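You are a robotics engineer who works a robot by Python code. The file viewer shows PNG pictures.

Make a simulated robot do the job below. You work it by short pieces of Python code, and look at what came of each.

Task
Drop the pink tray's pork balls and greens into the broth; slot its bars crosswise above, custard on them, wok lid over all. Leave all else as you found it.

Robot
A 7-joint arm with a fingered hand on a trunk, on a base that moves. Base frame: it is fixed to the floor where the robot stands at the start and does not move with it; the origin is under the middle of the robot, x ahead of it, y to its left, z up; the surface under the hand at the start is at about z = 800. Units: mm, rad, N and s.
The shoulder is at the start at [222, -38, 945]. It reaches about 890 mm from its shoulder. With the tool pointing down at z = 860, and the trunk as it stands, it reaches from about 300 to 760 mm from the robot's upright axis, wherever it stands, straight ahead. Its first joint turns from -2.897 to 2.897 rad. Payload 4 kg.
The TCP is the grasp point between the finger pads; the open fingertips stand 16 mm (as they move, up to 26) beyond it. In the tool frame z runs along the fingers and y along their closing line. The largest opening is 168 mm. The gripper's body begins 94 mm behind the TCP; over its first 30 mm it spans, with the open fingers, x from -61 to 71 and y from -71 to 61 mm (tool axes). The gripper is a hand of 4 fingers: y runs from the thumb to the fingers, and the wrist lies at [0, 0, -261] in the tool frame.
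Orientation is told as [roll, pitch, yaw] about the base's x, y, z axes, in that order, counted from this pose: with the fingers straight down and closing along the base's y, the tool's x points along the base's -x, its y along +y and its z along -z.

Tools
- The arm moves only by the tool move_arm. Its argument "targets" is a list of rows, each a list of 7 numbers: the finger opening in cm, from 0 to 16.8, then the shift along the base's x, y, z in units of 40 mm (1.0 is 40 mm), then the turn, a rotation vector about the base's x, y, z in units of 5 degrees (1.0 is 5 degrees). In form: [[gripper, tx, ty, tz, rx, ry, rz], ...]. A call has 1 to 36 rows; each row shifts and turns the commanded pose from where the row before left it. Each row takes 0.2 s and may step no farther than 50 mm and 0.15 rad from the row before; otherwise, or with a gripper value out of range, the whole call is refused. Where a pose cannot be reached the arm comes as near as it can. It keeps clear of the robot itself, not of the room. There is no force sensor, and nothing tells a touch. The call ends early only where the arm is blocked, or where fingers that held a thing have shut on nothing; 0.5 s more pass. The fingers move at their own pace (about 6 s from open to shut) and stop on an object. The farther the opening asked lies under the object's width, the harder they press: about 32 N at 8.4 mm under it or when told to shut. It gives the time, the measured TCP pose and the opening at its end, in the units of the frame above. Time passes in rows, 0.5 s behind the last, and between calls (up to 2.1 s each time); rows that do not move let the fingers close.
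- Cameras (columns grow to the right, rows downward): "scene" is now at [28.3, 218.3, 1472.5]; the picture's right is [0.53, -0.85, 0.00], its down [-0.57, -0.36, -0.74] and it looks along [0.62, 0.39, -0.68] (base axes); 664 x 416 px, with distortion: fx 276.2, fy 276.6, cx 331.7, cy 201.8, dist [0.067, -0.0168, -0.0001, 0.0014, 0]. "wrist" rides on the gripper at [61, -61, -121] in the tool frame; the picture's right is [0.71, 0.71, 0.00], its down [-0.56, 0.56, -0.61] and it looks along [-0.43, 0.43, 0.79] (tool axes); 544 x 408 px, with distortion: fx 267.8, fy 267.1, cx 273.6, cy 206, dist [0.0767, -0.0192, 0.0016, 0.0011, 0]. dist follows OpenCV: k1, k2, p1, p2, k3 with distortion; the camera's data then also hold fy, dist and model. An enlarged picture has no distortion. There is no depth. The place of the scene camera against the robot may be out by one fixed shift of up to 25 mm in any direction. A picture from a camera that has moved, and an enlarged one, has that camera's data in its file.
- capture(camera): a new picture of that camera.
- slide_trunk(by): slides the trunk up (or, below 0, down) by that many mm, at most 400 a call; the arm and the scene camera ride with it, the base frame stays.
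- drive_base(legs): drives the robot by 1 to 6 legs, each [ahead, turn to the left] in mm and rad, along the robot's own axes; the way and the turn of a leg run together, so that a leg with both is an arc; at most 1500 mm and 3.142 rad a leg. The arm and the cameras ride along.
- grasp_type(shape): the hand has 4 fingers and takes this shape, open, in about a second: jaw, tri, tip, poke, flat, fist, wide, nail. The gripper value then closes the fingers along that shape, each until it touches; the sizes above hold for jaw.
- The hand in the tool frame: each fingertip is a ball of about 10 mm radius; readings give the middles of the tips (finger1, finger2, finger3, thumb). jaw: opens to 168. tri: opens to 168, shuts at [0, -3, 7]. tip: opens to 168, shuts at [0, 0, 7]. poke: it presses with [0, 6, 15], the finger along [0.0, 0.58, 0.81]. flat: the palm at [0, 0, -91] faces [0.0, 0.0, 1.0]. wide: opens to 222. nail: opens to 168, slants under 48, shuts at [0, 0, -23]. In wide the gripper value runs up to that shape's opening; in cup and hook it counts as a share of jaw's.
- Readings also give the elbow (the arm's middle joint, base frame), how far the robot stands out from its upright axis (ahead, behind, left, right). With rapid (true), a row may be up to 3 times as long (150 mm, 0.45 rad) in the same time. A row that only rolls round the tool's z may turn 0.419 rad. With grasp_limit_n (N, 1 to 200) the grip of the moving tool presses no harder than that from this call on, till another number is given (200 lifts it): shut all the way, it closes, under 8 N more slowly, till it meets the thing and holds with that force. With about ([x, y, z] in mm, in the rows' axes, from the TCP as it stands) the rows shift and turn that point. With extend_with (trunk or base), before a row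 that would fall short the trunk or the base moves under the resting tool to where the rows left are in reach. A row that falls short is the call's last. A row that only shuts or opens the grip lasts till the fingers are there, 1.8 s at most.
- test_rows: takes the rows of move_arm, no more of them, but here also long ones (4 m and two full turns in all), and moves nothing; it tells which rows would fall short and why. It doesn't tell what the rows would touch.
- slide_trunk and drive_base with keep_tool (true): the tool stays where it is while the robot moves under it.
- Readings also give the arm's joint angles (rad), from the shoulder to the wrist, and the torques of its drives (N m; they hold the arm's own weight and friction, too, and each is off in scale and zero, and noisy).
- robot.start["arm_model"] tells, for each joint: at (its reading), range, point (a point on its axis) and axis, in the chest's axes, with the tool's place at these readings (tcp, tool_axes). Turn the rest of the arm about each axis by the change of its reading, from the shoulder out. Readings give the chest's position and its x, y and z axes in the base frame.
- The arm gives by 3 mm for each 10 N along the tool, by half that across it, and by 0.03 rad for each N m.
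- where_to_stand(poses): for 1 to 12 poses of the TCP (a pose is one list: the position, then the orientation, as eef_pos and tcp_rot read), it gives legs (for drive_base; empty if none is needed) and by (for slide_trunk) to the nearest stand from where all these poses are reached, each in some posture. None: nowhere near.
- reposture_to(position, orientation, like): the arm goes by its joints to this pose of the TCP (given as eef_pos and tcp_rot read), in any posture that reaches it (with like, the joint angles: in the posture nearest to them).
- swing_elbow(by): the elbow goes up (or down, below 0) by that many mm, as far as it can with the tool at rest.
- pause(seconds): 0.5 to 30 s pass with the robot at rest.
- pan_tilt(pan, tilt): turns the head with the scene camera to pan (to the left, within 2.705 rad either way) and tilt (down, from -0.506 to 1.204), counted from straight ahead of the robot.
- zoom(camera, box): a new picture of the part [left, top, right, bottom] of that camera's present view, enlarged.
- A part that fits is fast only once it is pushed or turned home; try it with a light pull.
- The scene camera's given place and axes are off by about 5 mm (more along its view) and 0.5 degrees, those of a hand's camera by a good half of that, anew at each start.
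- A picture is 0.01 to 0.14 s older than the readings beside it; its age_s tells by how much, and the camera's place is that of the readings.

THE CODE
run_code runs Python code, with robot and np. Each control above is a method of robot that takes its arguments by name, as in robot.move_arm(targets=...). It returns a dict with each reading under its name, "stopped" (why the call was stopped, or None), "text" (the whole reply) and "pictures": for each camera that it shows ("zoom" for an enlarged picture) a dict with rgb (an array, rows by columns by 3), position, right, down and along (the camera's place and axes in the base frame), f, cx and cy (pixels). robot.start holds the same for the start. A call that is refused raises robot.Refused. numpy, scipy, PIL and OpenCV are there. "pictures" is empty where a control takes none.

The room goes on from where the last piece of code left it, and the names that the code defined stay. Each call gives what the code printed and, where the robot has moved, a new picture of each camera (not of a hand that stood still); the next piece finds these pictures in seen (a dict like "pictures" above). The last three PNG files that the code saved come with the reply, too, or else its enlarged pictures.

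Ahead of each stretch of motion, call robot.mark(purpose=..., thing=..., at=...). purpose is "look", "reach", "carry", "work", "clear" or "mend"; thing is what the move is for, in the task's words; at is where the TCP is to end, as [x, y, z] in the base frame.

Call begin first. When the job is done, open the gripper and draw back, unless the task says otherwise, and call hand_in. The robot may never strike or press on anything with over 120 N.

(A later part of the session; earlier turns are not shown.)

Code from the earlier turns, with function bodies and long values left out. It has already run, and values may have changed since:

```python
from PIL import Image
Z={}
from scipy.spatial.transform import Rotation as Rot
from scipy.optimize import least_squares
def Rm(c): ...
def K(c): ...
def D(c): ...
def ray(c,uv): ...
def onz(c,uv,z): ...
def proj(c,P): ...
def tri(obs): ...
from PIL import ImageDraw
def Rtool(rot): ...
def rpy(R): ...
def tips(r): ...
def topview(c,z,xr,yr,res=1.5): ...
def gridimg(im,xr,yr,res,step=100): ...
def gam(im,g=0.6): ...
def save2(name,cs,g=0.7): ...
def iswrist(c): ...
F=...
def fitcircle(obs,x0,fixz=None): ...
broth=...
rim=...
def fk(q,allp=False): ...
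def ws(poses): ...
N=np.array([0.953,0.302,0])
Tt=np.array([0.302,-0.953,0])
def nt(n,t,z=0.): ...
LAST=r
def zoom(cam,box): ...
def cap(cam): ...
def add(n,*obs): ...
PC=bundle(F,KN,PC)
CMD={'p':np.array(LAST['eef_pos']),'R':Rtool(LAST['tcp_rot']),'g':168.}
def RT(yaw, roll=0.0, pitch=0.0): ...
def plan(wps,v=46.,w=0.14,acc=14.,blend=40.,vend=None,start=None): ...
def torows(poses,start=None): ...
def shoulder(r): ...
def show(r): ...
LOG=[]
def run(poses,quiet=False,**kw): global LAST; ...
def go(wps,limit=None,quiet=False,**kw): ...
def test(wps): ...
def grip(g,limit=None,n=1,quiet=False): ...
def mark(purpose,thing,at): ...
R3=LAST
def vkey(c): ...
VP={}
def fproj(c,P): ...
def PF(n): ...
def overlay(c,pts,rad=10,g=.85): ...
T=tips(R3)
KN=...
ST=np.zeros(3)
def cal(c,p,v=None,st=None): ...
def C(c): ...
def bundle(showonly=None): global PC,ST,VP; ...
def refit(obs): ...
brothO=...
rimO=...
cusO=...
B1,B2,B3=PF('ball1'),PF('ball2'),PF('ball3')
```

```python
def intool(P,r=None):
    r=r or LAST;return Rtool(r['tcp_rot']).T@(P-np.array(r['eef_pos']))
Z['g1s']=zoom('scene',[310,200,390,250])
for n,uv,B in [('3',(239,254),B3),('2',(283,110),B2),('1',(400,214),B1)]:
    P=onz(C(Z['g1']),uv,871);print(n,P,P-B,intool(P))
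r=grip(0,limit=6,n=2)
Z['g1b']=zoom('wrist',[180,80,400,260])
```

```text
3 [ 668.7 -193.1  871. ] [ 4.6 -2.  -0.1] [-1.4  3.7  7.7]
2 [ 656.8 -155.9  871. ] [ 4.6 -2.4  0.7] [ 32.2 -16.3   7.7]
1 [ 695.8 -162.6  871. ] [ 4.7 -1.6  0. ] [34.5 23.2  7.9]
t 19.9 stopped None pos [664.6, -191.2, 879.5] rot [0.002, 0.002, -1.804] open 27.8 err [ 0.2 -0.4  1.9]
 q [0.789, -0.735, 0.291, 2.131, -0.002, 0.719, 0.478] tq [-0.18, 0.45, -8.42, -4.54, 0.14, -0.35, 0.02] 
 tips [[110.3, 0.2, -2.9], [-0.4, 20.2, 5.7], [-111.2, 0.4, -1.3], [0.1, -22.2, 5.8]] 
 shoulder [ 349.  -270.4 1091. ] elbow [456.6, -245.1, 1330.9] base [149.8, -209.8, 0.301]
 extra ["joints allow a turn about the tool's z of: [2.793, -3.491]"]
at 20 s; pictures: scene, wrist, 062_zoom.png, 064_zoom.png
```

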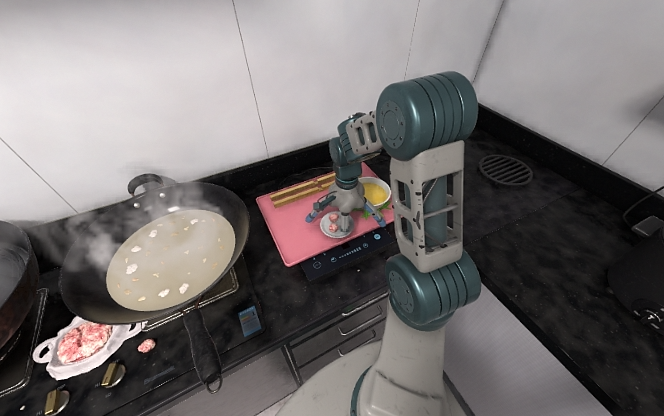

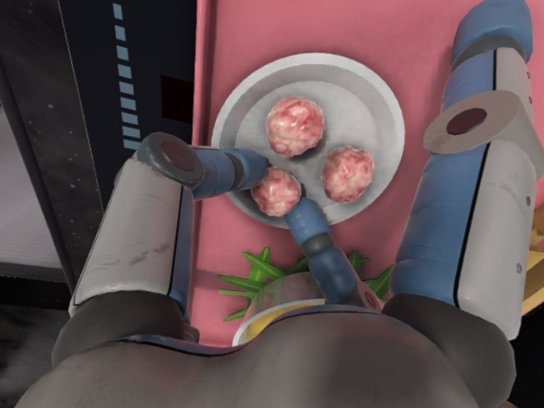

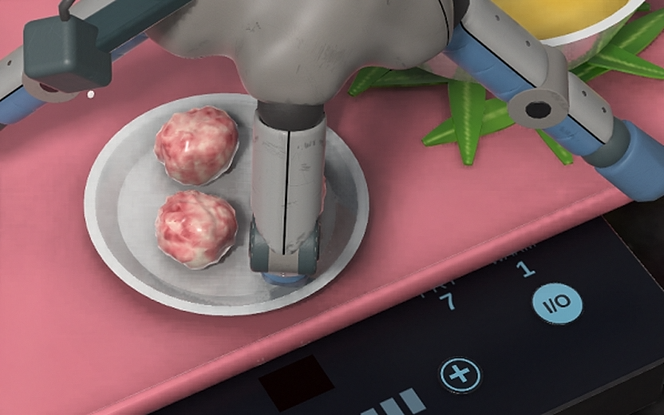

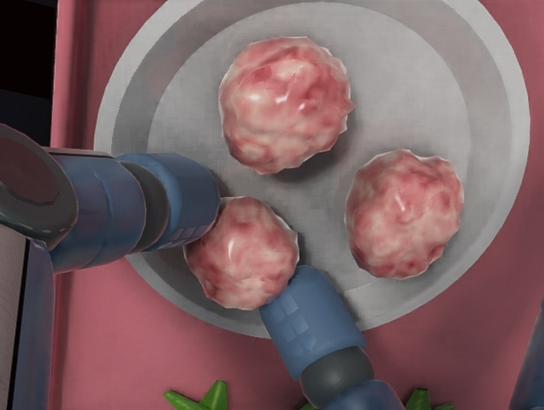

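```python
print([onz(C(Z['g1s']),uv,871) for uv in [(197,145),(196,229)]])
WC=np.array([626.5,275.8,0])
D1=WC+[-5,25,924]
wp=[(CMD['p']+[0,0,75],),(np.array([655,-60,1010.]),RT(-1.55)),(D1+[0,-30,86],RT(-1.0)),(D1,RT(-0.95))]
if test(wp):
    mark('carry','pork ball',D1)
    go(wp,blend=50)
    Z['d1']=zoom('scene',[90,150,260,320])
```

```text
[array([ 690.9, -161.4,  871. ]), array([ 652.1, -154.8,  871. ])]
every row is in reach
fingertips at the last pose, as now bent (base frame): [[559.0, 388.0, 924.0], [638.0, 312.0, 918.0], [685.0, 212.0, 924.0], [604.0, 287.0, 918.0]]
t 23.9 stopped None pos [621.9, 299.1, 924.4] rot [-0.002, 0.004, -0.955] open 27.3 err [ 0.4 -1.7  0.4]
 q [-0.087, -0.628, 0.846, 1.025, -0.014, 1.269, 0.41] tq [0.33, 0.21, -16.22, -6.33, 0.05, -0.06, 0.03] 
 tips [[97.9, -0.4, 5.2], [-0.4, 20.2, 5.7], [-98.3, 0.4, 4.8], [0.1, -22.2, 5.8]] 
 shoulder [ 357.4 -129.9 1089.4] elbow [471.3, 56.7, 1236.2] base [149.8, -209.8, 0.301]
 extra ["joints allow a turn about the tool's z of: [2.618, -3.316]"]
at 24 s; pictures: scene, wrist, 068_zoom.png
```

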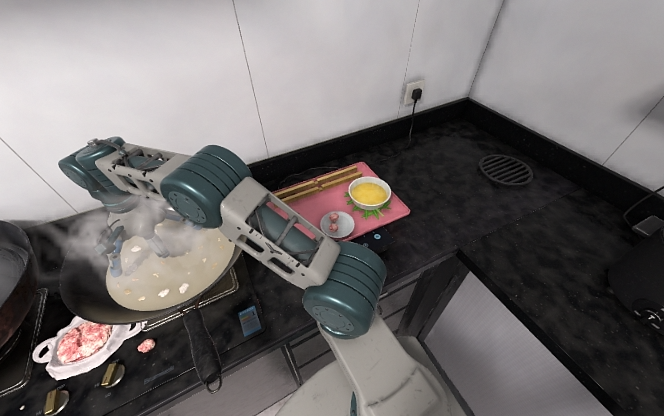

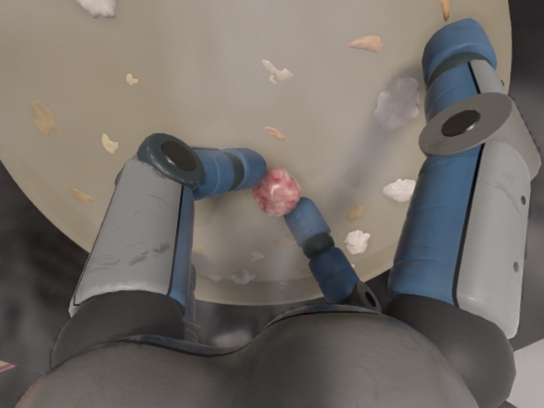

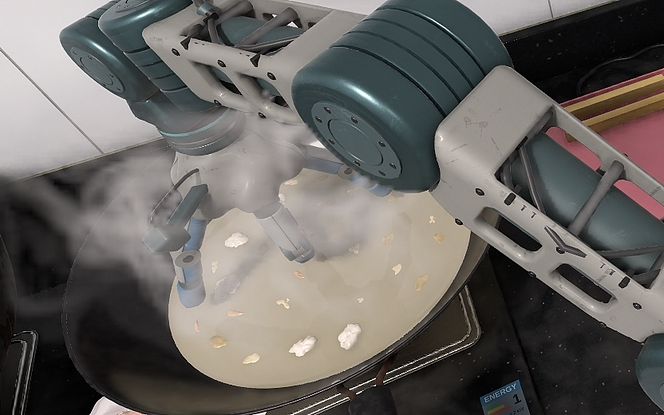

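```python
W4=cap('wrist');R4=LAST
Z['bars4']=zoom('scene',[268,155,388,215])
Z['endR4']=zoom('scene',[330,158,378,188])
Z['notch4']=zoom('scene',[292,166,340,196])
Z['green4']=zoom('scene',[335,170,415,225])
Z['balls4']=zoom('scene',[312,205,364,242])
save2('a.png',[Z['bars4'],Z['endR4']],.85);save2('b.png',[Z['green4'],Z['balls4']],.85);save2('c.png',[Z['notch4'],W4],1)
```

```text
at 24 s; pictures: a.png, b.png, c.png
```

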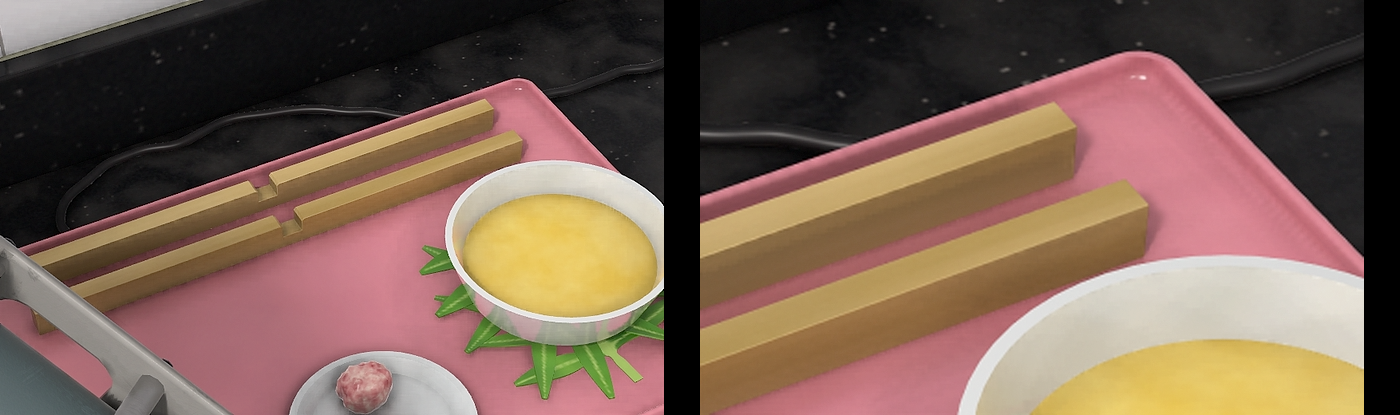

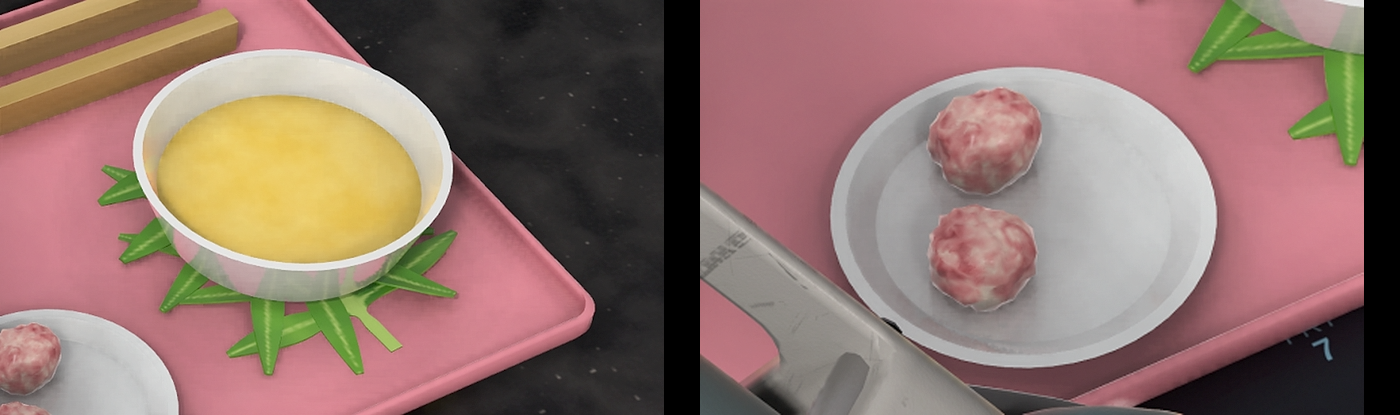

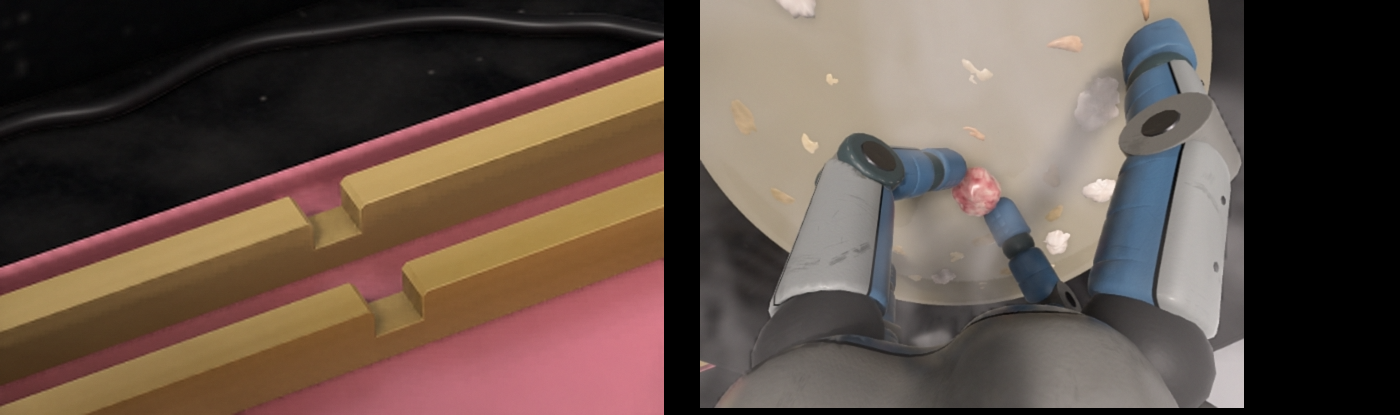

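```python
add('bc',(W4,(396,103)));add('be',(W4,(400,190)));add('bd',(W4,(357,242)))
add('bf',(W4,(277,71)),(Z['wok3'],(314,271)),(Z['wokw2'],(341,201)),(Z['wok1'],(321,258)),(Z['wokw0'],(276,194)))
add('bg',(W4,(274,133)),(Z['wok3'],(330,240)),(Z['wokw0'],(252,208)))
F.pop('bg')
add('bh',(W4,(131,79)),(Z['wok3'],(396,268)),(Z['wokw2'],(309,135)),(Z['wokw0'],(224,147)))
add('bi',(W4,(110,144)),(Z['wok3'],(435,234)),(Z['wokw2'],(259,123)),(Z['wokw0'],(179,147)))
add('ball1',(Z['g1'],(400,214)),(Z['g1b'],(405,213)),(Z['balls4'],(285,140)))
add('ball2',(Z['g1'],(283,110)),(Z['g1b'],(285,105)),(Z['balls4'],(282,257)))
add('fRt',(Z['endR4'],(448,205)));add('fRb',(Z['trayw3'],(470,287)),(Z['endR4'],(445,258)));F.pop('fRt');F.pop('fRb')
import inspect
def bundle(showonly=None):
    global PC,VP,ST
    names=list(F);keys=sorted({vkey(c) for n in names for c,_ in F[n]}|{vkey(c) for c,_,_ in KN});nv=len(keys)
    X0=np.array([tri([(C(c),uv) for c,uv in F[n]])[0] for n in names])
    sig=np.array([4,4,7]+[.5]*3+[12]*3+[2.,2.,3.5]+[.3]*3+[6,6,.6]);sv=np.concatenate([[.6,.6,.6,.1,.1,.1] if k[2]>1450 else [.8,.8,.6,.2,.2,.2] for k in keys])
    cams={id(c):c for n in names for c,_ in F[n]};cams.update({id(c):c for c,_,_ in KN});ki={i:keys.index(vkey(c)) for i,c in cams.items()}
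    memo={}
    def res(v):
        p=v[:18];V=v[18:18+6*nv];X=v[18+6*nv:].reshape(-1,3);out=[p/sig,V/sv];V=V.reshape(-1,6);cc={}
        for i,c in cams.items():
            key=(i,p.tobytes(),V[ki[i]].tobytes())
            if key not in memo: memo[key]=cal(c,p,V[ki[i]],p[15:])
            cc[i]=memo[key]
        for n,P in zip(names,X):
            for c,uv in F[n]: out.append((fproj(cc[id(c)],P)-uv)/np.hypot(0.7,c['f']*(0.5 if n.startswith(('b','stray','lf')) else 0.2)/np.linalg.norm(P-c['position'])))
        for c,uv,P in KN:
            d=np.linalg.norm(P-c['position']); out.append((fproj(cc[id(c)],P)-uv)*d/c['f']/1.5)
        return np.concatenate(out)
    s=least_squares(res,np.r_[PC,ST,np.concatenate([VP.get(k,np.zeros(6)) for k in keys]),X0.ravel()],max_nfev=8)
    PC=s.x[:15];ST=s.x[15:18];VP={k:v for k,v in zip(keys,s.x[18:18+6*nv].reshape(-1,6))}
    cov=np.linalg.inv(s.jac.T@s.jac)
    with np.printoptions(precision=2):
        print('cost',s.cost,'dof',len(s.fun)-len(s.x),'\np',PC,ST,'\nsd',np.sqrt(np.diag(cov))[:18])
        for k in keys: print(np.array(k),VP[k])
    for n in names:
        P,e=tri([(C(c),uv) for c,uv in F[n]])
        if showonly is None or n in showonly or e.max()>1.3: print(n,P,e)
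    print(s.fun[-2*len(KN):]*1.5)
bundle(['ball1','ball2','ball3','plus','stem','lf1','bc','bf','bh','230'])
print('broth',fitcircle(refit(brothO),[620,250,890,150]),'rim',fitcircle(refit(rimO),[620,250,950,200]))
print('custard',fitcircle(refit(cusO),[760,-290,900,66]))
for r in [R3,LOG[1],LOG[2],R4]:
    A=np.array(r['chest axes']).T;P,R=fk(r['joint angles']);print(A@P+r['chest position']-r['eef_pos'],(rpy(A@R)-r['tcp_rot'])*1000)
```

```text
cost 69.1825419047021 dof 202 
p [ -3.32   2.03  -0.07   0.48   0.41  -0.4   10.49   2.78 -14.3   -1.05
  -2.11  -0.52  -0.41   0.18  -0.  ] [ 1.56  2.56 -0.08] 
sd [1.38 3.3  3.51 0.11 0.11 0.11 1.8  1.61 4.71 0.82 0.73 1.04 0.15 0.16
 0.13 0.98 1.13 0.11]
[  28.3  218.3 1472.5] [-0.06 -0.04 -0.26  0.16 -0.04 -0.  ]
[  30.5  119.3 1466.9] [-0.1   0.11 -0.06  0.02  0.02  0.02]
[ 139.7  -87.4 1531.3] [ 0.09  0.1   0.05 -0.04  0.04 -0.  ]
[ 139.8  -87.8 1532.2] [ 0.08 -0.01  0.12 -0.07 -0.01  0.02]
[ 139.9  -87.3 1531.4] [ 0.03 -0.1   0.11 -0.05 -0.01 -0.05]
[ 288.   102.6 1302.6] [ 0.31 -0.08  0.66  0.03  0.13  0.09]
[ 390.7  -25.5 1368.5] [ 0.78  0.45 -0.59 -0.05  0.05  0.16]
[ 538.   311.9 1046.1] [ 0.56 -0.5   0.09  0.1   0.08 -0.03]
[ 614.1 -114.4 1122. ] [ 0.81  0.47  0.19  0.05 -0.19 -0.23]
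[ 619.1 -119.7 1000.5] [ 0.53  0.82 -0.11 -0.08 -0.12 -0.03]
[ 621.9 -118.8 1000.3] [-1.48  0.8  -0.35 -0.24  0.12  0.04]
230 [549.  -93.3 851.1] [0.3 0.1 0.5 0.1 0.1 0.3]
lo1 [314.2 461.8 809.8] [1.  0.4 2.  1.3]
bc [595.8 370.2 887.8] [0.6 0.8 0.1 0.5 0.1 0.7]
ball1 [ 692.4 -161.1  870.6] [0.1 0.2 0.3 0.3 0.7 0.1 0.2 0.1]
ball2 [ 653.2 -153.9  870.1] [0.5 0.2 0.4 0.1 0.8 0.5 0.2]
ball3 [ 665.1 -191.3  870.9] [0.2 0.2 0.1 0.4]
plus [ 591.3 -238.5  851.9] [0. 0.]
stem [ 684.4 -318.   856.9] [0.1 0.1]
lf1 [ 674.5 -299.3  857.4] [0.2 0.2]
bf [567.7 306.2 885.8] [0.6 0.6 0.7 0.6 1.5]
bh [558.7 228.3 885.4] [0.1 0.4 0.1 0.3]
[ 1.   0.3  2.4 -0.  -1.  -1.1 -2.8  0.5  0.2  0.1 -2.1 -1.6 -1.4  0.8
 -1.3  0.4 -0.6 -1.4  0.4  1.   0.3 -0.5]
broth (array([627.1, 275.8, 888.1, 153.8]), np.float64(1.6059826239217363)) rim (array([628. , 276.7, 949.8, 206.8]), np.float64(1.7853190222781234))
custard (array([ 766.1, -291.1,  895.2,   68.3]), np.float64(0.6063064772398037))
[0.1 0.3 0.2] [-0.4  1.3 -0.8]
[0.5 0.6 1.5] [ 0.2  1.2 -0.7]
[ 0.4  0.3 -0. ] [-2.  -0.2  1.3]
[0.7 0.7 0.8] [1.8 0.4 1.4]
at 24 s; pictures: none, as the robot has not moved
```

```python
B1,B2=PF('ball1'),PF('ball2')
WC=np.array([627.3,276.,0])
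mark('clear','pork ball',CMD['p']+[0,0,80])
grip(41,limit=10)
G1=B1+[0.5,-0.5,7.5]
wp=[(CMD['p']+[0,-25,82],RT(-0.85)),(G1+[-5,95,128],RT(0.1)),(G1+[0,0,55],RT(0.27)),(G1,)]
if test(wp):
    mark('reach','pork ball',G1)
    go(wp,blend=50,vend=8)
    Z['g2']=zoom('wrist',[180,80,400,260])
    Z['wok5']=zoom('scene',[40,170,280,330])
```

```text
t 25.2 stopped None pos [622.3, 299.2, 924.2] rot [0.0, 0.006, -0.955] open 40.4 err [ 0.8 -1.6  0.2]
 q [-0.087, -0.628, 0.846, 1.025, -0.014, 1.269, 0.41] tq [-0.24, 0.18, -16.34, -6.54, 0.0, 0.01, 0.03] 
 tips [[122.2, -0.6, -11.3], [-0.1, 29.3, 6.6], [-122.3, 0.1, -10.8], [-0.3, -29.4, 6.8]] 
 shoulder [ 357.5 -129.8 1089.4] elbow [473.4, 55.2, 1234.3] base [149.8, -209.8, 0.301]
 extra ["joints allow a turn about the tool's z of: [2.618, -3.316]"]
every row is in reach
fingertips at the last pose, as now bent (base frame): [[574.0, -195.0, 890.0], [685.0, -133.0, 872.0], [813.0, -129.0, 891.0], [701.0, -191.0, 872.0]]
t 30.0 stopped None pos [692.6, -161.9, 879.4] rot [-0.004, -0.004, 0.274] open 41.0 err [-0.3 -0.3  1.3]
 q [0.904, -0.953, 0.435, 1.902, 0.005, 0.803, -1.499] tq [-0.14, 0.03, -10.53, -4.36, 0.23, -0.34, 0.03] 
 tips [[124.3, 0.0, -13.6], [0.1, 28.3, 5.4], [-124.1, -0.2, -12.1], [-0.1, -27.9, 5.8]] 
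 shoulder [ 338.4 -287.2 1091.1] elbow [473.6, -239.9, 1312.4] base [149.8, -209.8, 0.301]
 extra ["joints allow a turn about the tool's z of: [4.712, -1.571]"]
at 31 s; pictures: scene, wrist, 079_zoom.png, 080_zoom.png
```

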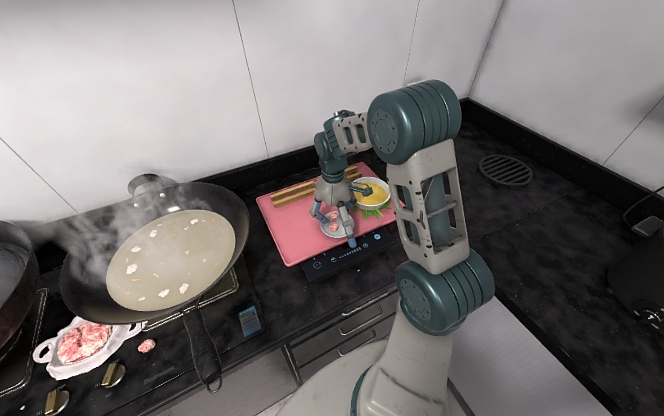

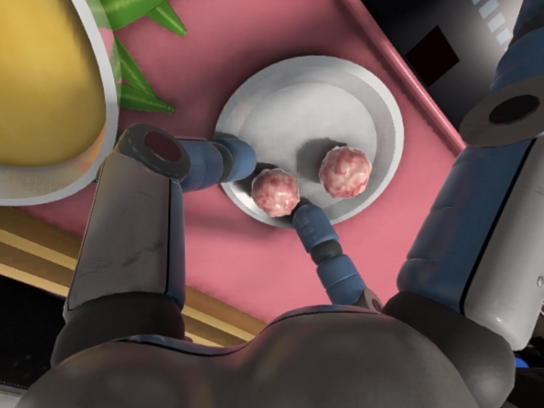

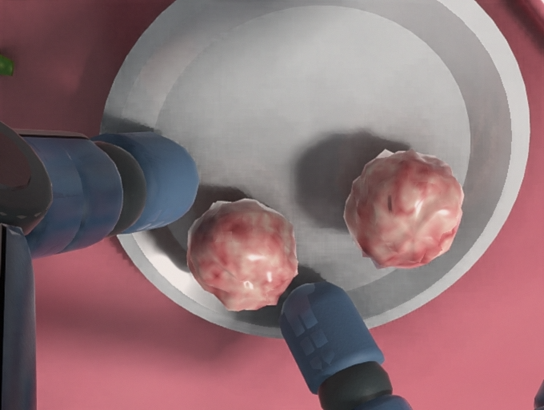

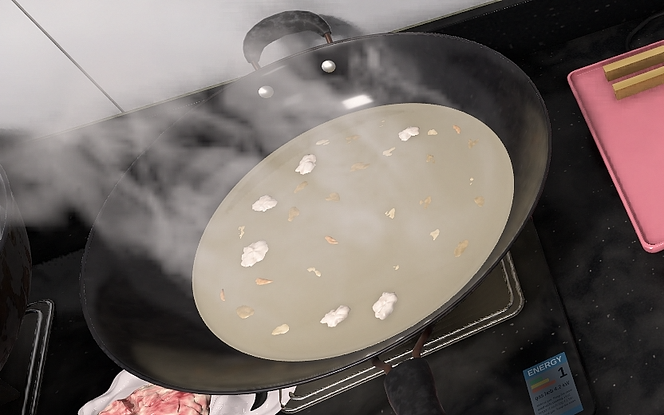

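```python
W5=cap('wrist');R5=LAST
r=grip(15,limit=10)
if r['opening']>20:
    D2=WC+[15,-20,924]
    mark('carry','pork ball',D2)
    go([(CMD['p']+[0,0,75],),(np.array([675,-40,1010.]),RT(0.2)),(D2+[0,-30,86],RT(-0.05)),(D2,RT(-0.08))],blend=50)
    Z['balls6']=zoom('scene',[312,205,364,242])
```

```text
t 34.9 stopped None pos [692.3, -159.8, 879.0] rot [-0.002, -0.004, 0.274] open 26.0 err [-0.6  1.8  0.9]
 q [0.904, -0.951, 0.436, 1.901, 0.003, 0.801, -1.499] tq [-0.02, 0.21, -11.38, -5.17, 0.23, 0.06, 0.01] 
 tips [[113.5, -0.5, -4.7], [-0.3, 22.5, 6.2], [-112.8, 0.5, -3.9], [0.2, -20.0, 6.3]] 
 shoulder [ 338.7 -287.1 1091. ] elbow [473.6, -239.9, 1312.4] base [149.9, -209.8, 0.301]
 extra ["joints allow a turn about the tool's z of: [4.712, -1.571]"]
t 38.6 stopped None pos [642.6, 256.1, 923.6] rot [0.001, -0.003, -0.079] open 25.2 err [ 0.3  0.1 -0.4]
 q [0.07, -0.749, 0.801, 1.11, 0.01, 1.227, -0.524] tq [0.28, -0.2, -16.11, -6.23, -0.04, -0.03, 0.04] 
 tips [[96.8, 0.4, 4.9], [0.3, 21.2, 5.4], [-96.7, 0.2, 5.2], [0.2, -20.0, 6.3]] 
 shoulder [ 365.4 -154.5 1089.7] elbow [484.2, 24.2, 1242.5] base [149.8, -209.8, 0.301]
 extra ["joints allow a turn about the tool's z of: [3.665, -2.443]"]
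at 39 s; pictures: scene, wrist, 085_zoom.png
```

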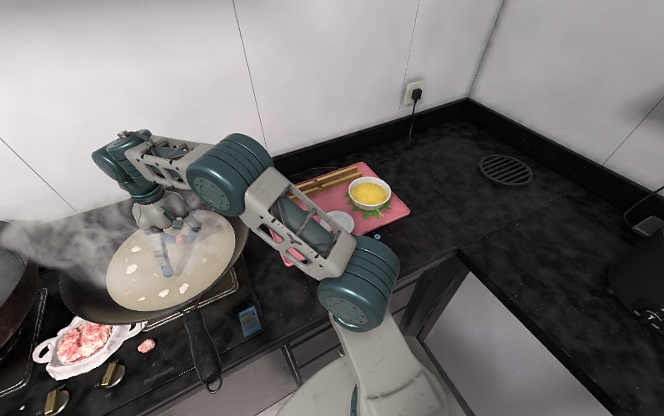

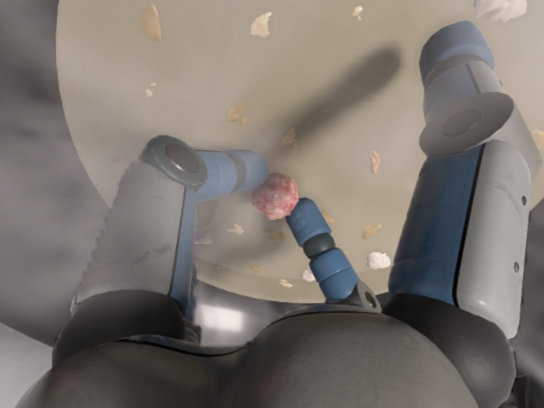

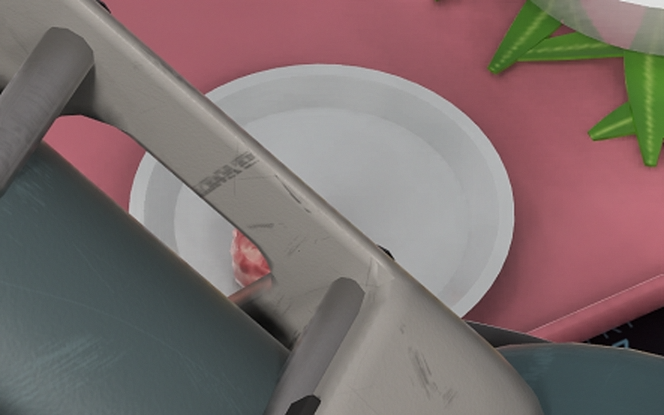

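```python
r=robot.capture(camera='wrist');print(r['text']);W6=cap('wrist');R6=LAST
print('ball2 by wrist',onz(C(Z['g2']),(404,208),870.3),B2,'ball1',onz(C(Z['g2']),(242,254),870.6),B1)
save2('a.png',[LAST['pictures']['wrist'] if 'wrist' in LAST['pictures'] else seen['wrist'],W6],1)
mark('clear','pork ball',CMD['p']+[0,0,80])
grip(39,limit=10)
G2=B2+[0,-1,9]
wp=[(CMD['p']+[0,-25,82],RT(-0.1)),(G2+[-5,95,128],RT(-0.36)),(G2+[0,0,55],RT(-0.40)),(G2,)]
if test(wp):
    mark('reach','pork ball',G2)
    go(wp,blend=50,vend=8)
    Z['g3']=zoom('wrist',[180,80,400,260])
    Z['g3s']=zoom('scene',[310,170,420,250])
    save2('b.png',[Z['g3'],Z['g3s']],1)
```

```text
taken
ball2 by wrist [ 651.9 -154.4  870.3] [ 653.2 -153.9  870.1] ball1 [ 693.  -162.   870.6] [ 692.4 -161.1  870.6]
t 40.0 stopped None pos [642.5, 256.3, 923.5] rot [0.001, -0.005, -0.077] open 40.2 err [ 0.2  0.3 -0.5]
 q [0.07, -0.75, 0.801, 1.11, 0.01, 1.227, -0.524] tq [-0.1, 0.2, -15.9, -6.46, 0.06, 0.0, 0.02] 
 tips [[122.1, -0.1, -12.0], [0.3, 29.2, 7.1], [-123.8, 0.3, -11.9], [0.4, -29.3, 6.1]] 
 shoulder [ 365.4 -154.6 1089.7] elbow [484.2, 24.2, 1242.5] base [149.8, -209.8, 0.301]
 extra ["joints allow a turn about the tool's z of: [3.665, -2.443]"]
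every row is in reach
fingertips at the last pose, as now bent (base frame): [[540.0, -108.0, 893.0], [665.0, -129.0, 873.0], [768.0, -204.0, 893.0], [642.0, -182.0, 874.0]]
t 44.3 stopped None pos [655.2, -156.5, 879.2] rot [0.001, 0.001, -0.399] open 40.4 err [ 2.  -1.6  0.1]
 q [0.888, -0.977, 0.326, 2.07, 0.0, 0.744, -0.782] tq [-0.23, 0.04, -10.55, -4.74, -0.04, -0.04, 0.04] 
 tips [[124.0, -0.1, -13.3], [0.2, 27.6, 5.9], [-124.2, -0.2, -12.0], [0.4, -29.3, 6.1]] 
 shoulder [ 340.9 -284.1 1090.7] elbow [449.0, -241.7, 1328.0] base [149.8, -209.8, 0.301]
 extra ["joints allow a turn about the tool's z of: [4.014, -2.269]"]
at 45 s; pictures: scene, wrist, a.png, b.png
```

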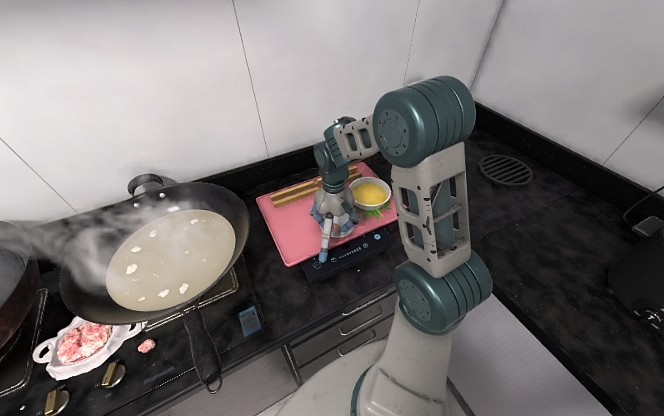

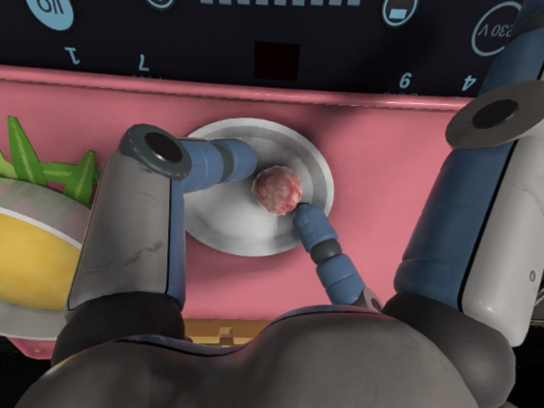

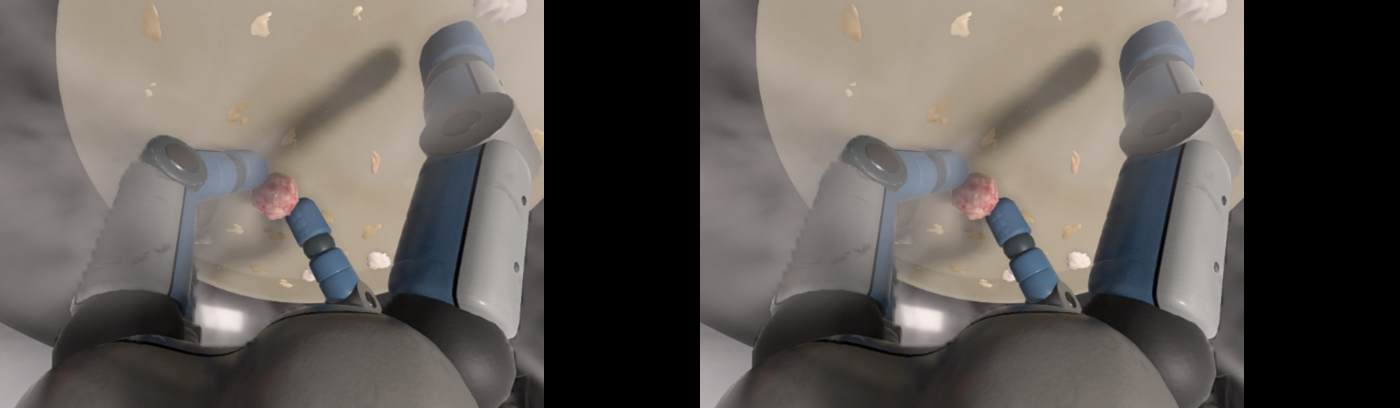

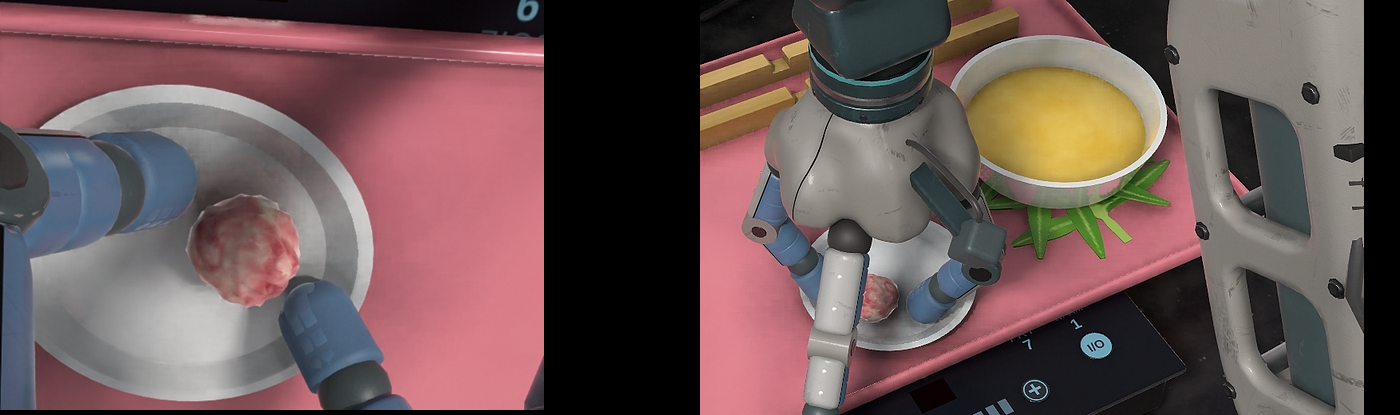

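```python
W7=cap('wrist');R7=LAST
P=onz(C(Z['g3']),(244,249),870.3);e=intool(P);print(P,e)
d=CMD['R']@np.array([np.clip(e[0],-3,3),0,0])+[0,0,-0.8]
r=run([(CMD['p']+d,CMD['R'],15),(CMD['p']+d,CMD['R'],15)],grasp_limit_n=10)
if r['opening']>20:
    D3=WC+[-25,-5,924]
    mark('carry','pork ball',D3)
    go([(CMD['p']+[0,0,75],),(np.array([645,-40,1010.]),RT(-0.4)),(D3+[0,-30,86],RT(-0.45)),(D3,RT(-0.45))],blend=50)
```

```text
[ 655.1 -158.   870.3] [-0.5 -1.4  8.9]
t 45.9 stopped None pos [653.7, -155.6, 878.8] rot [0.001, 0.0, -0.397] open 29.3 err [-0.  -0.5  0.5]
 q [0.888, -0.979, 0.328, 2.072, 0.0, 0.74, -0.782] tq [-0.09, 0.26, -10.45, -5.06, 0.05, 0.02, 0.03] 
 tips [[109.9, -0.2, -2.2], [-0.3, 19.9, 4.7], [-110.7, 0.9, -0.4], [-0.4, -20.7, 5.4]] 
 shoulder [ 340.8 -284.1 1090.7] elbow [452.4, -241.0, 1325.4] base [149.8, -209.8, 0.301]
 extra ["joints allow a turn about the tool's z of: [4.014, -2.269]"]
t 49.6 stopped None pos [603.8, 269.6, 925.2] rot [-0.001, -0.005, -0.452] open 29.3 err [ 1.5 -1.4  1.2]
 q [0.061, -0.824, 0.754, 1.19, 0.012, 1.199, -0.068] tq [-0.77, -0.32, -15.66, -6.35, 0.08, 0.02, 0.07] 
 tips [[97.8, 0.1, 4.9], [-0.3, 19.9, 4.7], [-97.7, -0.4, 5.4], [-0.4, -20.7, 5.4]] 
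 shoulder [ 364.8 -153.  1089.8] elbow [463.5, 25.8, 1256.7] base [149.8, -209.8, 0.301]
 extra ["joints allow a turn about the tool's z of: [3.142, -2.967]"]
at 50 s; pictures: scene, wrist
```

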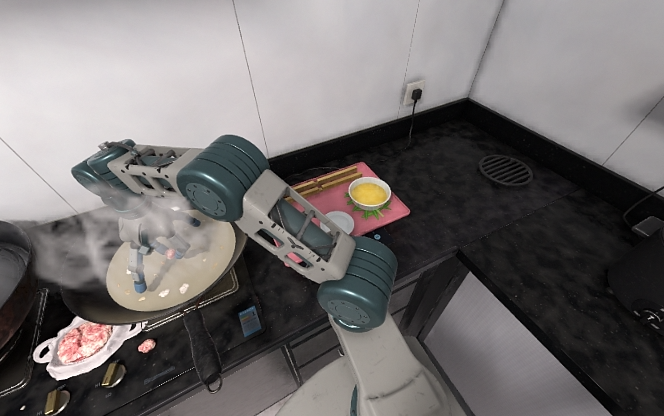

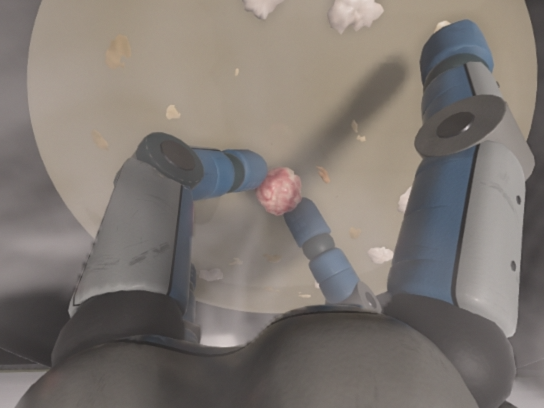

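```python
W8=cap('wrist');R8=LAST
def tn(P): return np.array([P@N,P@Tt,P[2]])
zt=856
print('tray corners',[tn(onz(C(Z[k]),uv,zt+7)) for k,uv in [('tray2',(152,128)),('tray2',(254,355)),('green4',(598,312)),('endR4',(447,46))]])
# bar heights from vertical edges
for k,top,bot in [('endL2',(284,284),(294,335)),('endL2',(234,185),(245,236)),('endR4',(449,206),(445,258)),('endR4',(376,126),(374,179))]:
    c=C(Z[k]);B=onz(c,bot,zt);o,d=ray(c,top);t=((B-o)[:2]@d[:2])/(d[:2]@d[:2]);print(k,tn(B),tn(o+t*d))
zb=zt+20
for k,uvs in [('endL2',[(265,252),(284,284),(217,155),(234,185)]),('endR4',[(427,180),(449,206),(356,102),(376,126)]),('notch4',[(351,283),(367,310),(408,263),(427,289),(291,197),(308,222),(345,178),(364,201)])]:
    print(k,[tn(onz(C(Z[k]),uv,zb)) for uv in uvs])
print('notch floor',[tn(onz(C(Z['notch4']),uv,zt+10)) for uv in [(376,337),(424,319),(316,250),(362,233)]])
print('tri notch',tri([(C(Z['notch4']),(351,283)),(C(Z['notch1']),(348,240))]),tri([(C(Z['notch4']),(291,197)),(C(Z['notch1']),(246,177))]))
cusO+=[(Z['green4'],[(133,152),(160,90),(215,57),(275,49),(370,68),(435,118),(453,170),(420,240),(370,265),(310,272),(220,252),(160,210)])]
CU=fitcircle(refit(cusO),[760,-290,900,66])[0];print('custard',CU,tn(CU[:3]))
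for z in (857,859,861): print(z,[np.linalg.norm(onz(C(Z['green4']),uv,z)[:2]-CU[:2]).round(1) for uv in [(300,301),(240,294),(195,268),(360,290)]])
print('saucer',tn(fitcircle([(C(Z['balls6']),[(130,215),(322,64),(514,215),(470,315),(220,88)])],[660,-160,868,50],866)[0][:3]))
```

```text
tray corners [array([807.3, 173.9, 863. ]), array([520., 177., 863.]), array([531.4, 590.9, 863. ]), array([817.7, 586.7, 863. ])]
endL2 [743.3 218.  856. ] [743.2 218.4 873.3]
endL2 [779.4 217.7 856. ] [779.4 218.  873.3]
endR4 [748.9 545.8 856. ] [749.  545.7 873.7]
endR4 [784.9 545.3 856. ] [785.2 544.9 874. ]
endL2 [array([752.3, 217.2, 876. ]), array([740.6, 218. , 876. ]), array([788.1, 217. , 876. ]), array([776.6, 217.6, 876. ])]
endR4 [array([758.1, 544.3, 876. ]), array([746.7, 544.1, 876. ]), array([794.1, 543.9, 876. ]), array([783.1, 543.6, 876. ])]
notch4 [array([755.1, 372.6, 876. ]), array([744.6, 372.1, 876. ]), array([755.3, 388.1, 876. ]), array([744.7, 388.3, 876. ]), array([790.6, 372.1, 876. ]), array([780.2, 372.2, 876. ]), array([791. , 387.1, 876. ]), array([781. , 387.8, 876. ])]
notch floor [array([744.6, 374.1, 866. ]), array([745.1, 387.3, 866. ]), array([780.1, 373.7, 866. ]), array([780.6, 386.6, 866. ])]
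tri notch (array([ 833.1, -127.4,  875.1]), array([0.4, 0.4])) (array([ 868.5, -116.3,  873.6]), array([0.4, 0.4]))
custard [ 765.3 -290.3  896.    68.1] [641.7 507.7 896. ]
857 [np.float64(49.3), np.float64(51.1), np.float64(51.7), np.float64(51.1)]
859 [np.float64(51.1), np.float64(52.8), np.float64(52.9), np.float64(52.4)]
861 [np.float64(52.9), np.float64(54.5), np.float64(54.2), np.float64(53.8)]
saucer [587.9 363.1 866. ]
at 50 s; pictures: none, as the robot has not moved
```

```python
GC=np.array([CU[0],CU[1],888.])
YC=0.307-np.pi/4
mark('clear','pork ball',CMD['p']+[0,0,80])
r=robot.grasp_type(shape='jaw');LAST=r;CMD['g']=168.
wp=[(CMD['p']+[0,-15,80],RT(YC)),(np.array([700,-60,1005.]),),(GC+[0,0,85],),(GC+[0,0,45],)]
if test(wp+[(GC,)]):
    mark('reach','custard',GC)
    go(wp,blend=50,limit=25)
    W9=cap('wrist');R9=LAST
    Z['c9']=zoom('scene',[310,150,430,240]);Z['wok9']=zoom('scene',[40,170,280,330])
```

```text
every row is in reach
fingertips at the last pose, as now bent (base frame): [[682.0, -248.0, 883.0], [809.0, -209.0, 882.0], [849.0, -335.0, 883.0], [723.0, -375.0, 883.0]]
t 55.2 stopped None pos [764.3, -291.2, 933.5] rot [0.003, -0.002, -0.475] open 167.4 err [-1.  -0.9  0.5]
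 q [0.923, -0.62, 0.506, 1.573, -0.003, 1.059, -1.094] tq [-0.44, 0.4, -12.9, -6.34, 0.18, 0.13, 0.03] 
 tips [[93.6, 0.0, 5.7], [-0.6, 93.2, 7.0], [-94.5, -0.1, 6.1], [0.0, -94.2, 6.5]] 
 shoulder [ 338.4 -289.2 1090.6] elbow [493.9, -287.1, 1300.2] base [149.8, -209.8, 0.301]
 extra ["joints allow a turn about the tool's z of: [4.363, -1.92]"]
at 55 s; pictures: scene, wrist, 104_zoom.png, 105_zoom.png
```

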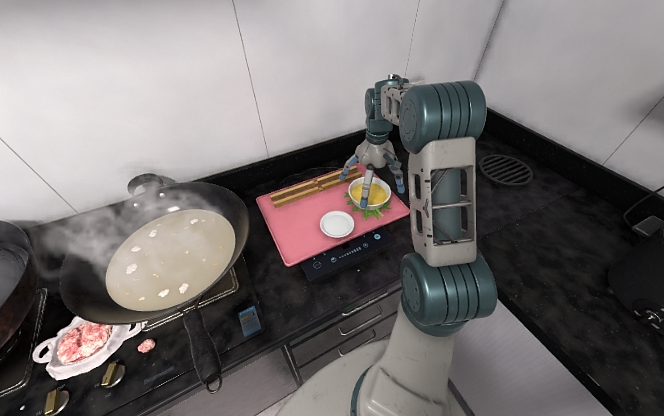

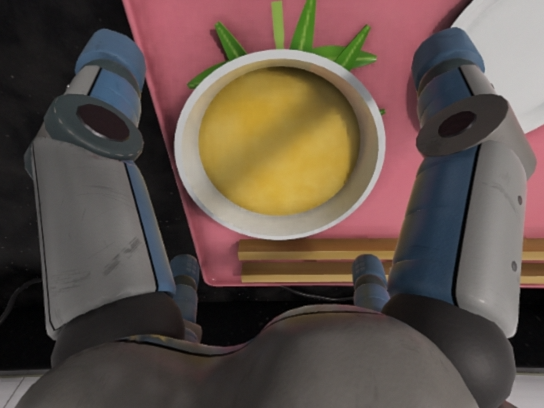

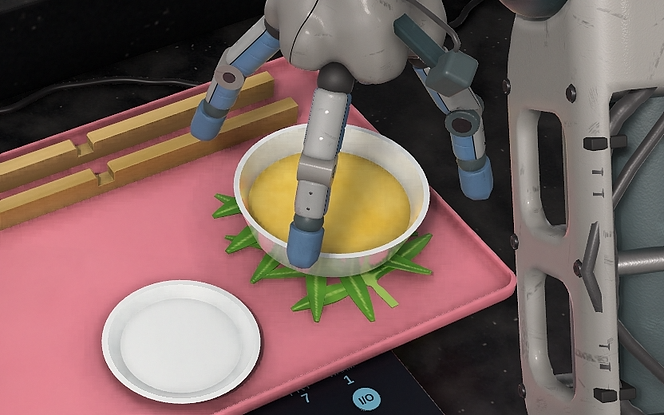

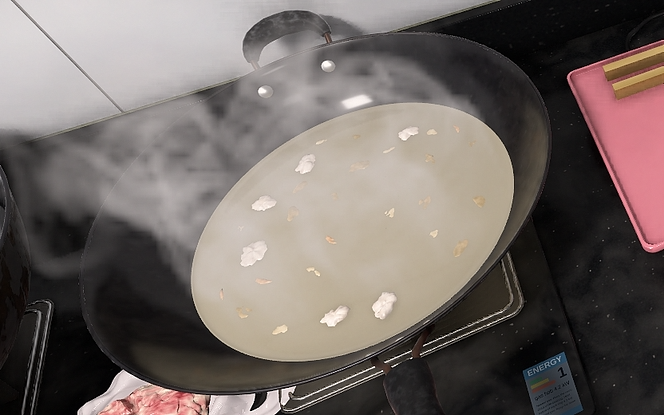

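```python
o9=[(W9,[(174,145),(190,92),(230,58),(280,49),(335,62),(370,95),(385,145),(365,198),(325,229),(278,240),(225,227),(188,190)])]
print(fitcircle(refit(o9),[760,-290,900,66],896))
CU=fitcircle(refit(cusO+o9),[760,-290,900,66])[0];print(CU)
GC=np.array([CU[0],CU[1],CU[2]-7])
mark('reach','custard',GC)
go([(GC,None,160)],quiet=True,vend=10)
r=grip(115,limit=25)
```

```text
(array([ 764.8, -289.4,  896. ,   67.8]), np.float64(0.5268050097185182))
[ 764.7 -289.8  896.5   67.9]
t 57.6 stopped None pos [764.7, -290.1, 889.2] rot [0.001, -0.002, -0.477] open 125.6 err [-0.  -0.3 -0.3]
 q [0.958, -0.667, 0.595, 1.592, -0.002, 0.955, -1.086] tq [0.34, 0.22, -14.3, -5.87, 0.04, -0.04, 0.03] 
 tips [[72.6, 0.1, 7.3], [0.5, 70.4, 6.7], [-71.5, 0.1, 6.6], [0.6, -70.8, 6.6]] 
 shoulder [ 334.2 -294.3 1089.6] elbow [511.3, -294.1, 1289.1] base [149.8, -209.8, 0.301]
 extra ["joints allow a turn about the tool's z of: [4.363, -1.92]"]
at 58 s; pictures: scene, wrist
```

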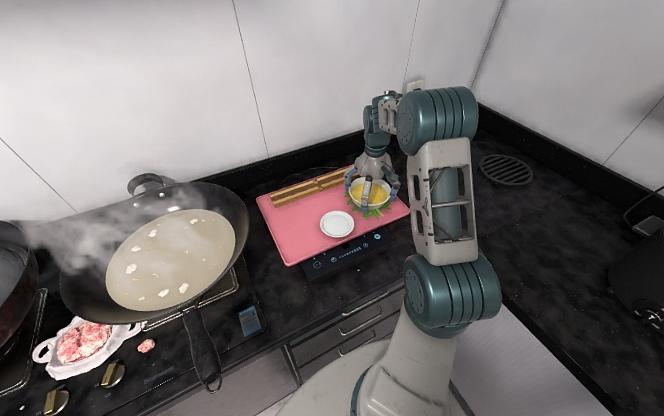

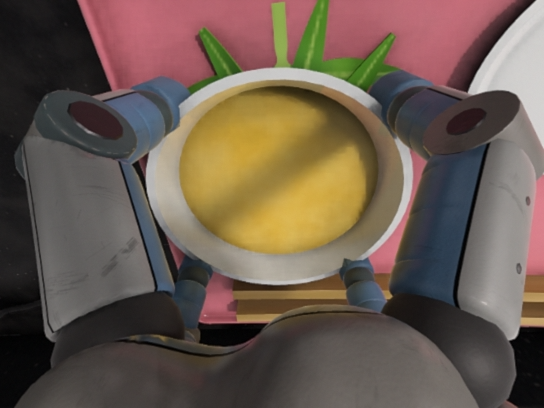

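```python
W10=cap('wrist');R10=LAST
SP=nt(615,247,GC[2]-3)
mark('carry','custard',SP)
go([(GC+[0,0,42],),(SP+[0,0,45],),(SP,)],v=26,acc=7,vend=4,blend=25)
W11=cap('wrist');R11=LAST
Z['green11']=zoom('scene',[335,170,415,225]);Z['c11']=zoom('scene',[255,190,365,270])
```

```text
t 61.9 stopped None pos [660.7, -51.1, 887.8] rot [0.004, -0.002, -0.476] open 124.7 err [ 0.  -1.4  1.3]
 q [0.696, -0.991, 0.389, 1.932, 0.002, 0.813, -0.501] tq [0.29, 0.17, -10.67, -4.74, -0.06, -0.04, 0.02] 
 tips [[72.6, 0.1, 7.3], [0.5, 70.4, 6.7], [-71.5, 0.1, 6.6], [0.6, -70.8, 6.6]] 
 shoulder [ 355.5 -257.  1089.7] elbow [467.7, -182.8, 1319.3] base [149.8, -209.8, 0.301]
 extra ["joints allow a turn about the tool's z of: [3.665, -2.443]"]
at 62 s; pictures: scene, wrist, 113_zoom.png, 114_zoom.png
```

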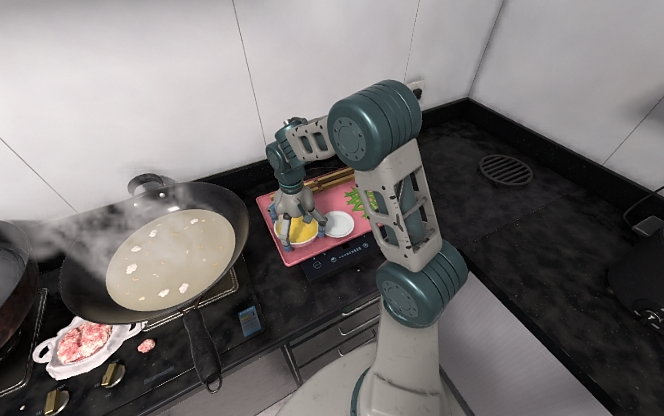

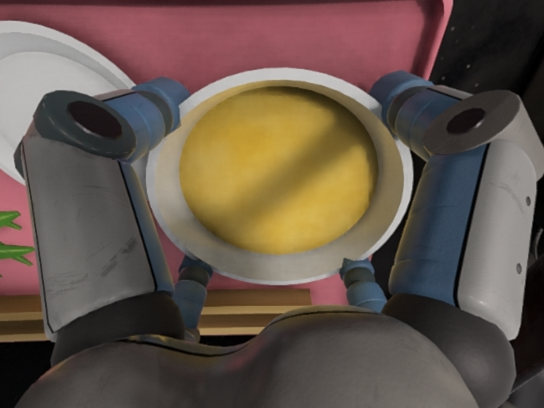

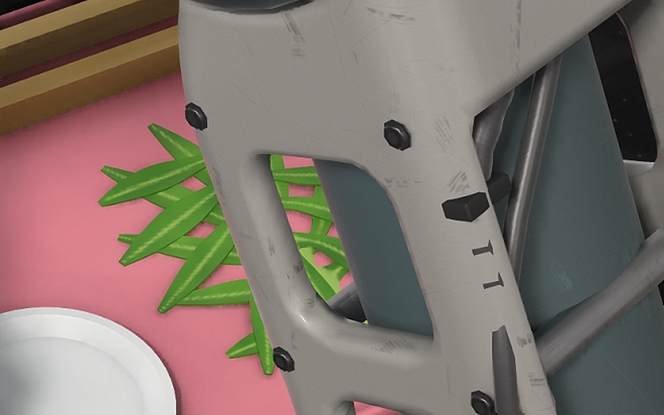

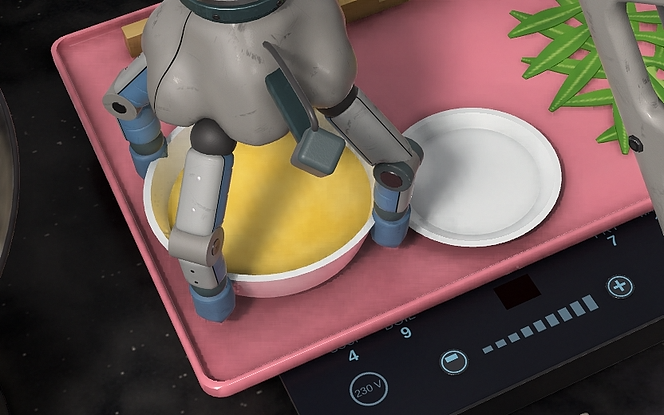

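```python
mark('clear','custard',SP+[0,0,60])
grip(152,quiet=True)
GG=nt(625,500,955)
mark('reach','greens',nt(625,500,875))
go([(SP+[0,0,62],),(GG,None,130)],blend=28)
W12=cap('wrist');R12=LAST
Z['green12']=zoom('scene',[335,170,415,225]);Z['greenw12']=zoom('wrist',[110,0,440,260])
```

```text
t 65.5 stopped None pos [748.6, -289.3, 954.3] rot [0.002, 0.003, -0.475] open 128.9 err [ 2.  -1.6 -0.7]
 q [0.937, -0.641, 0.422, 1.62, -0.005, 1.1, -1.087] tq [-0.49, -0.24, -12.7, -6.03, 0.16, -0.04, -0.01] 
 tips [[75.0, -0.6, 7.4], [-0.5, 73.6, 7.1], [-74.3, 0.1, 6.6], [0.2, -74.1, 6.1]] 
 shoulder [ 336.1 -291.7 1089.7] elbow [477.7, -288.6, 1313.7] base [149.8, -209.8, 0.301]
 extra ["joints allow a turn about the tool's z of: [4.363, -1.92]"]
at 65 s; pictures: scene, wrist, 119_zoom.png, 120_zoom.png
```

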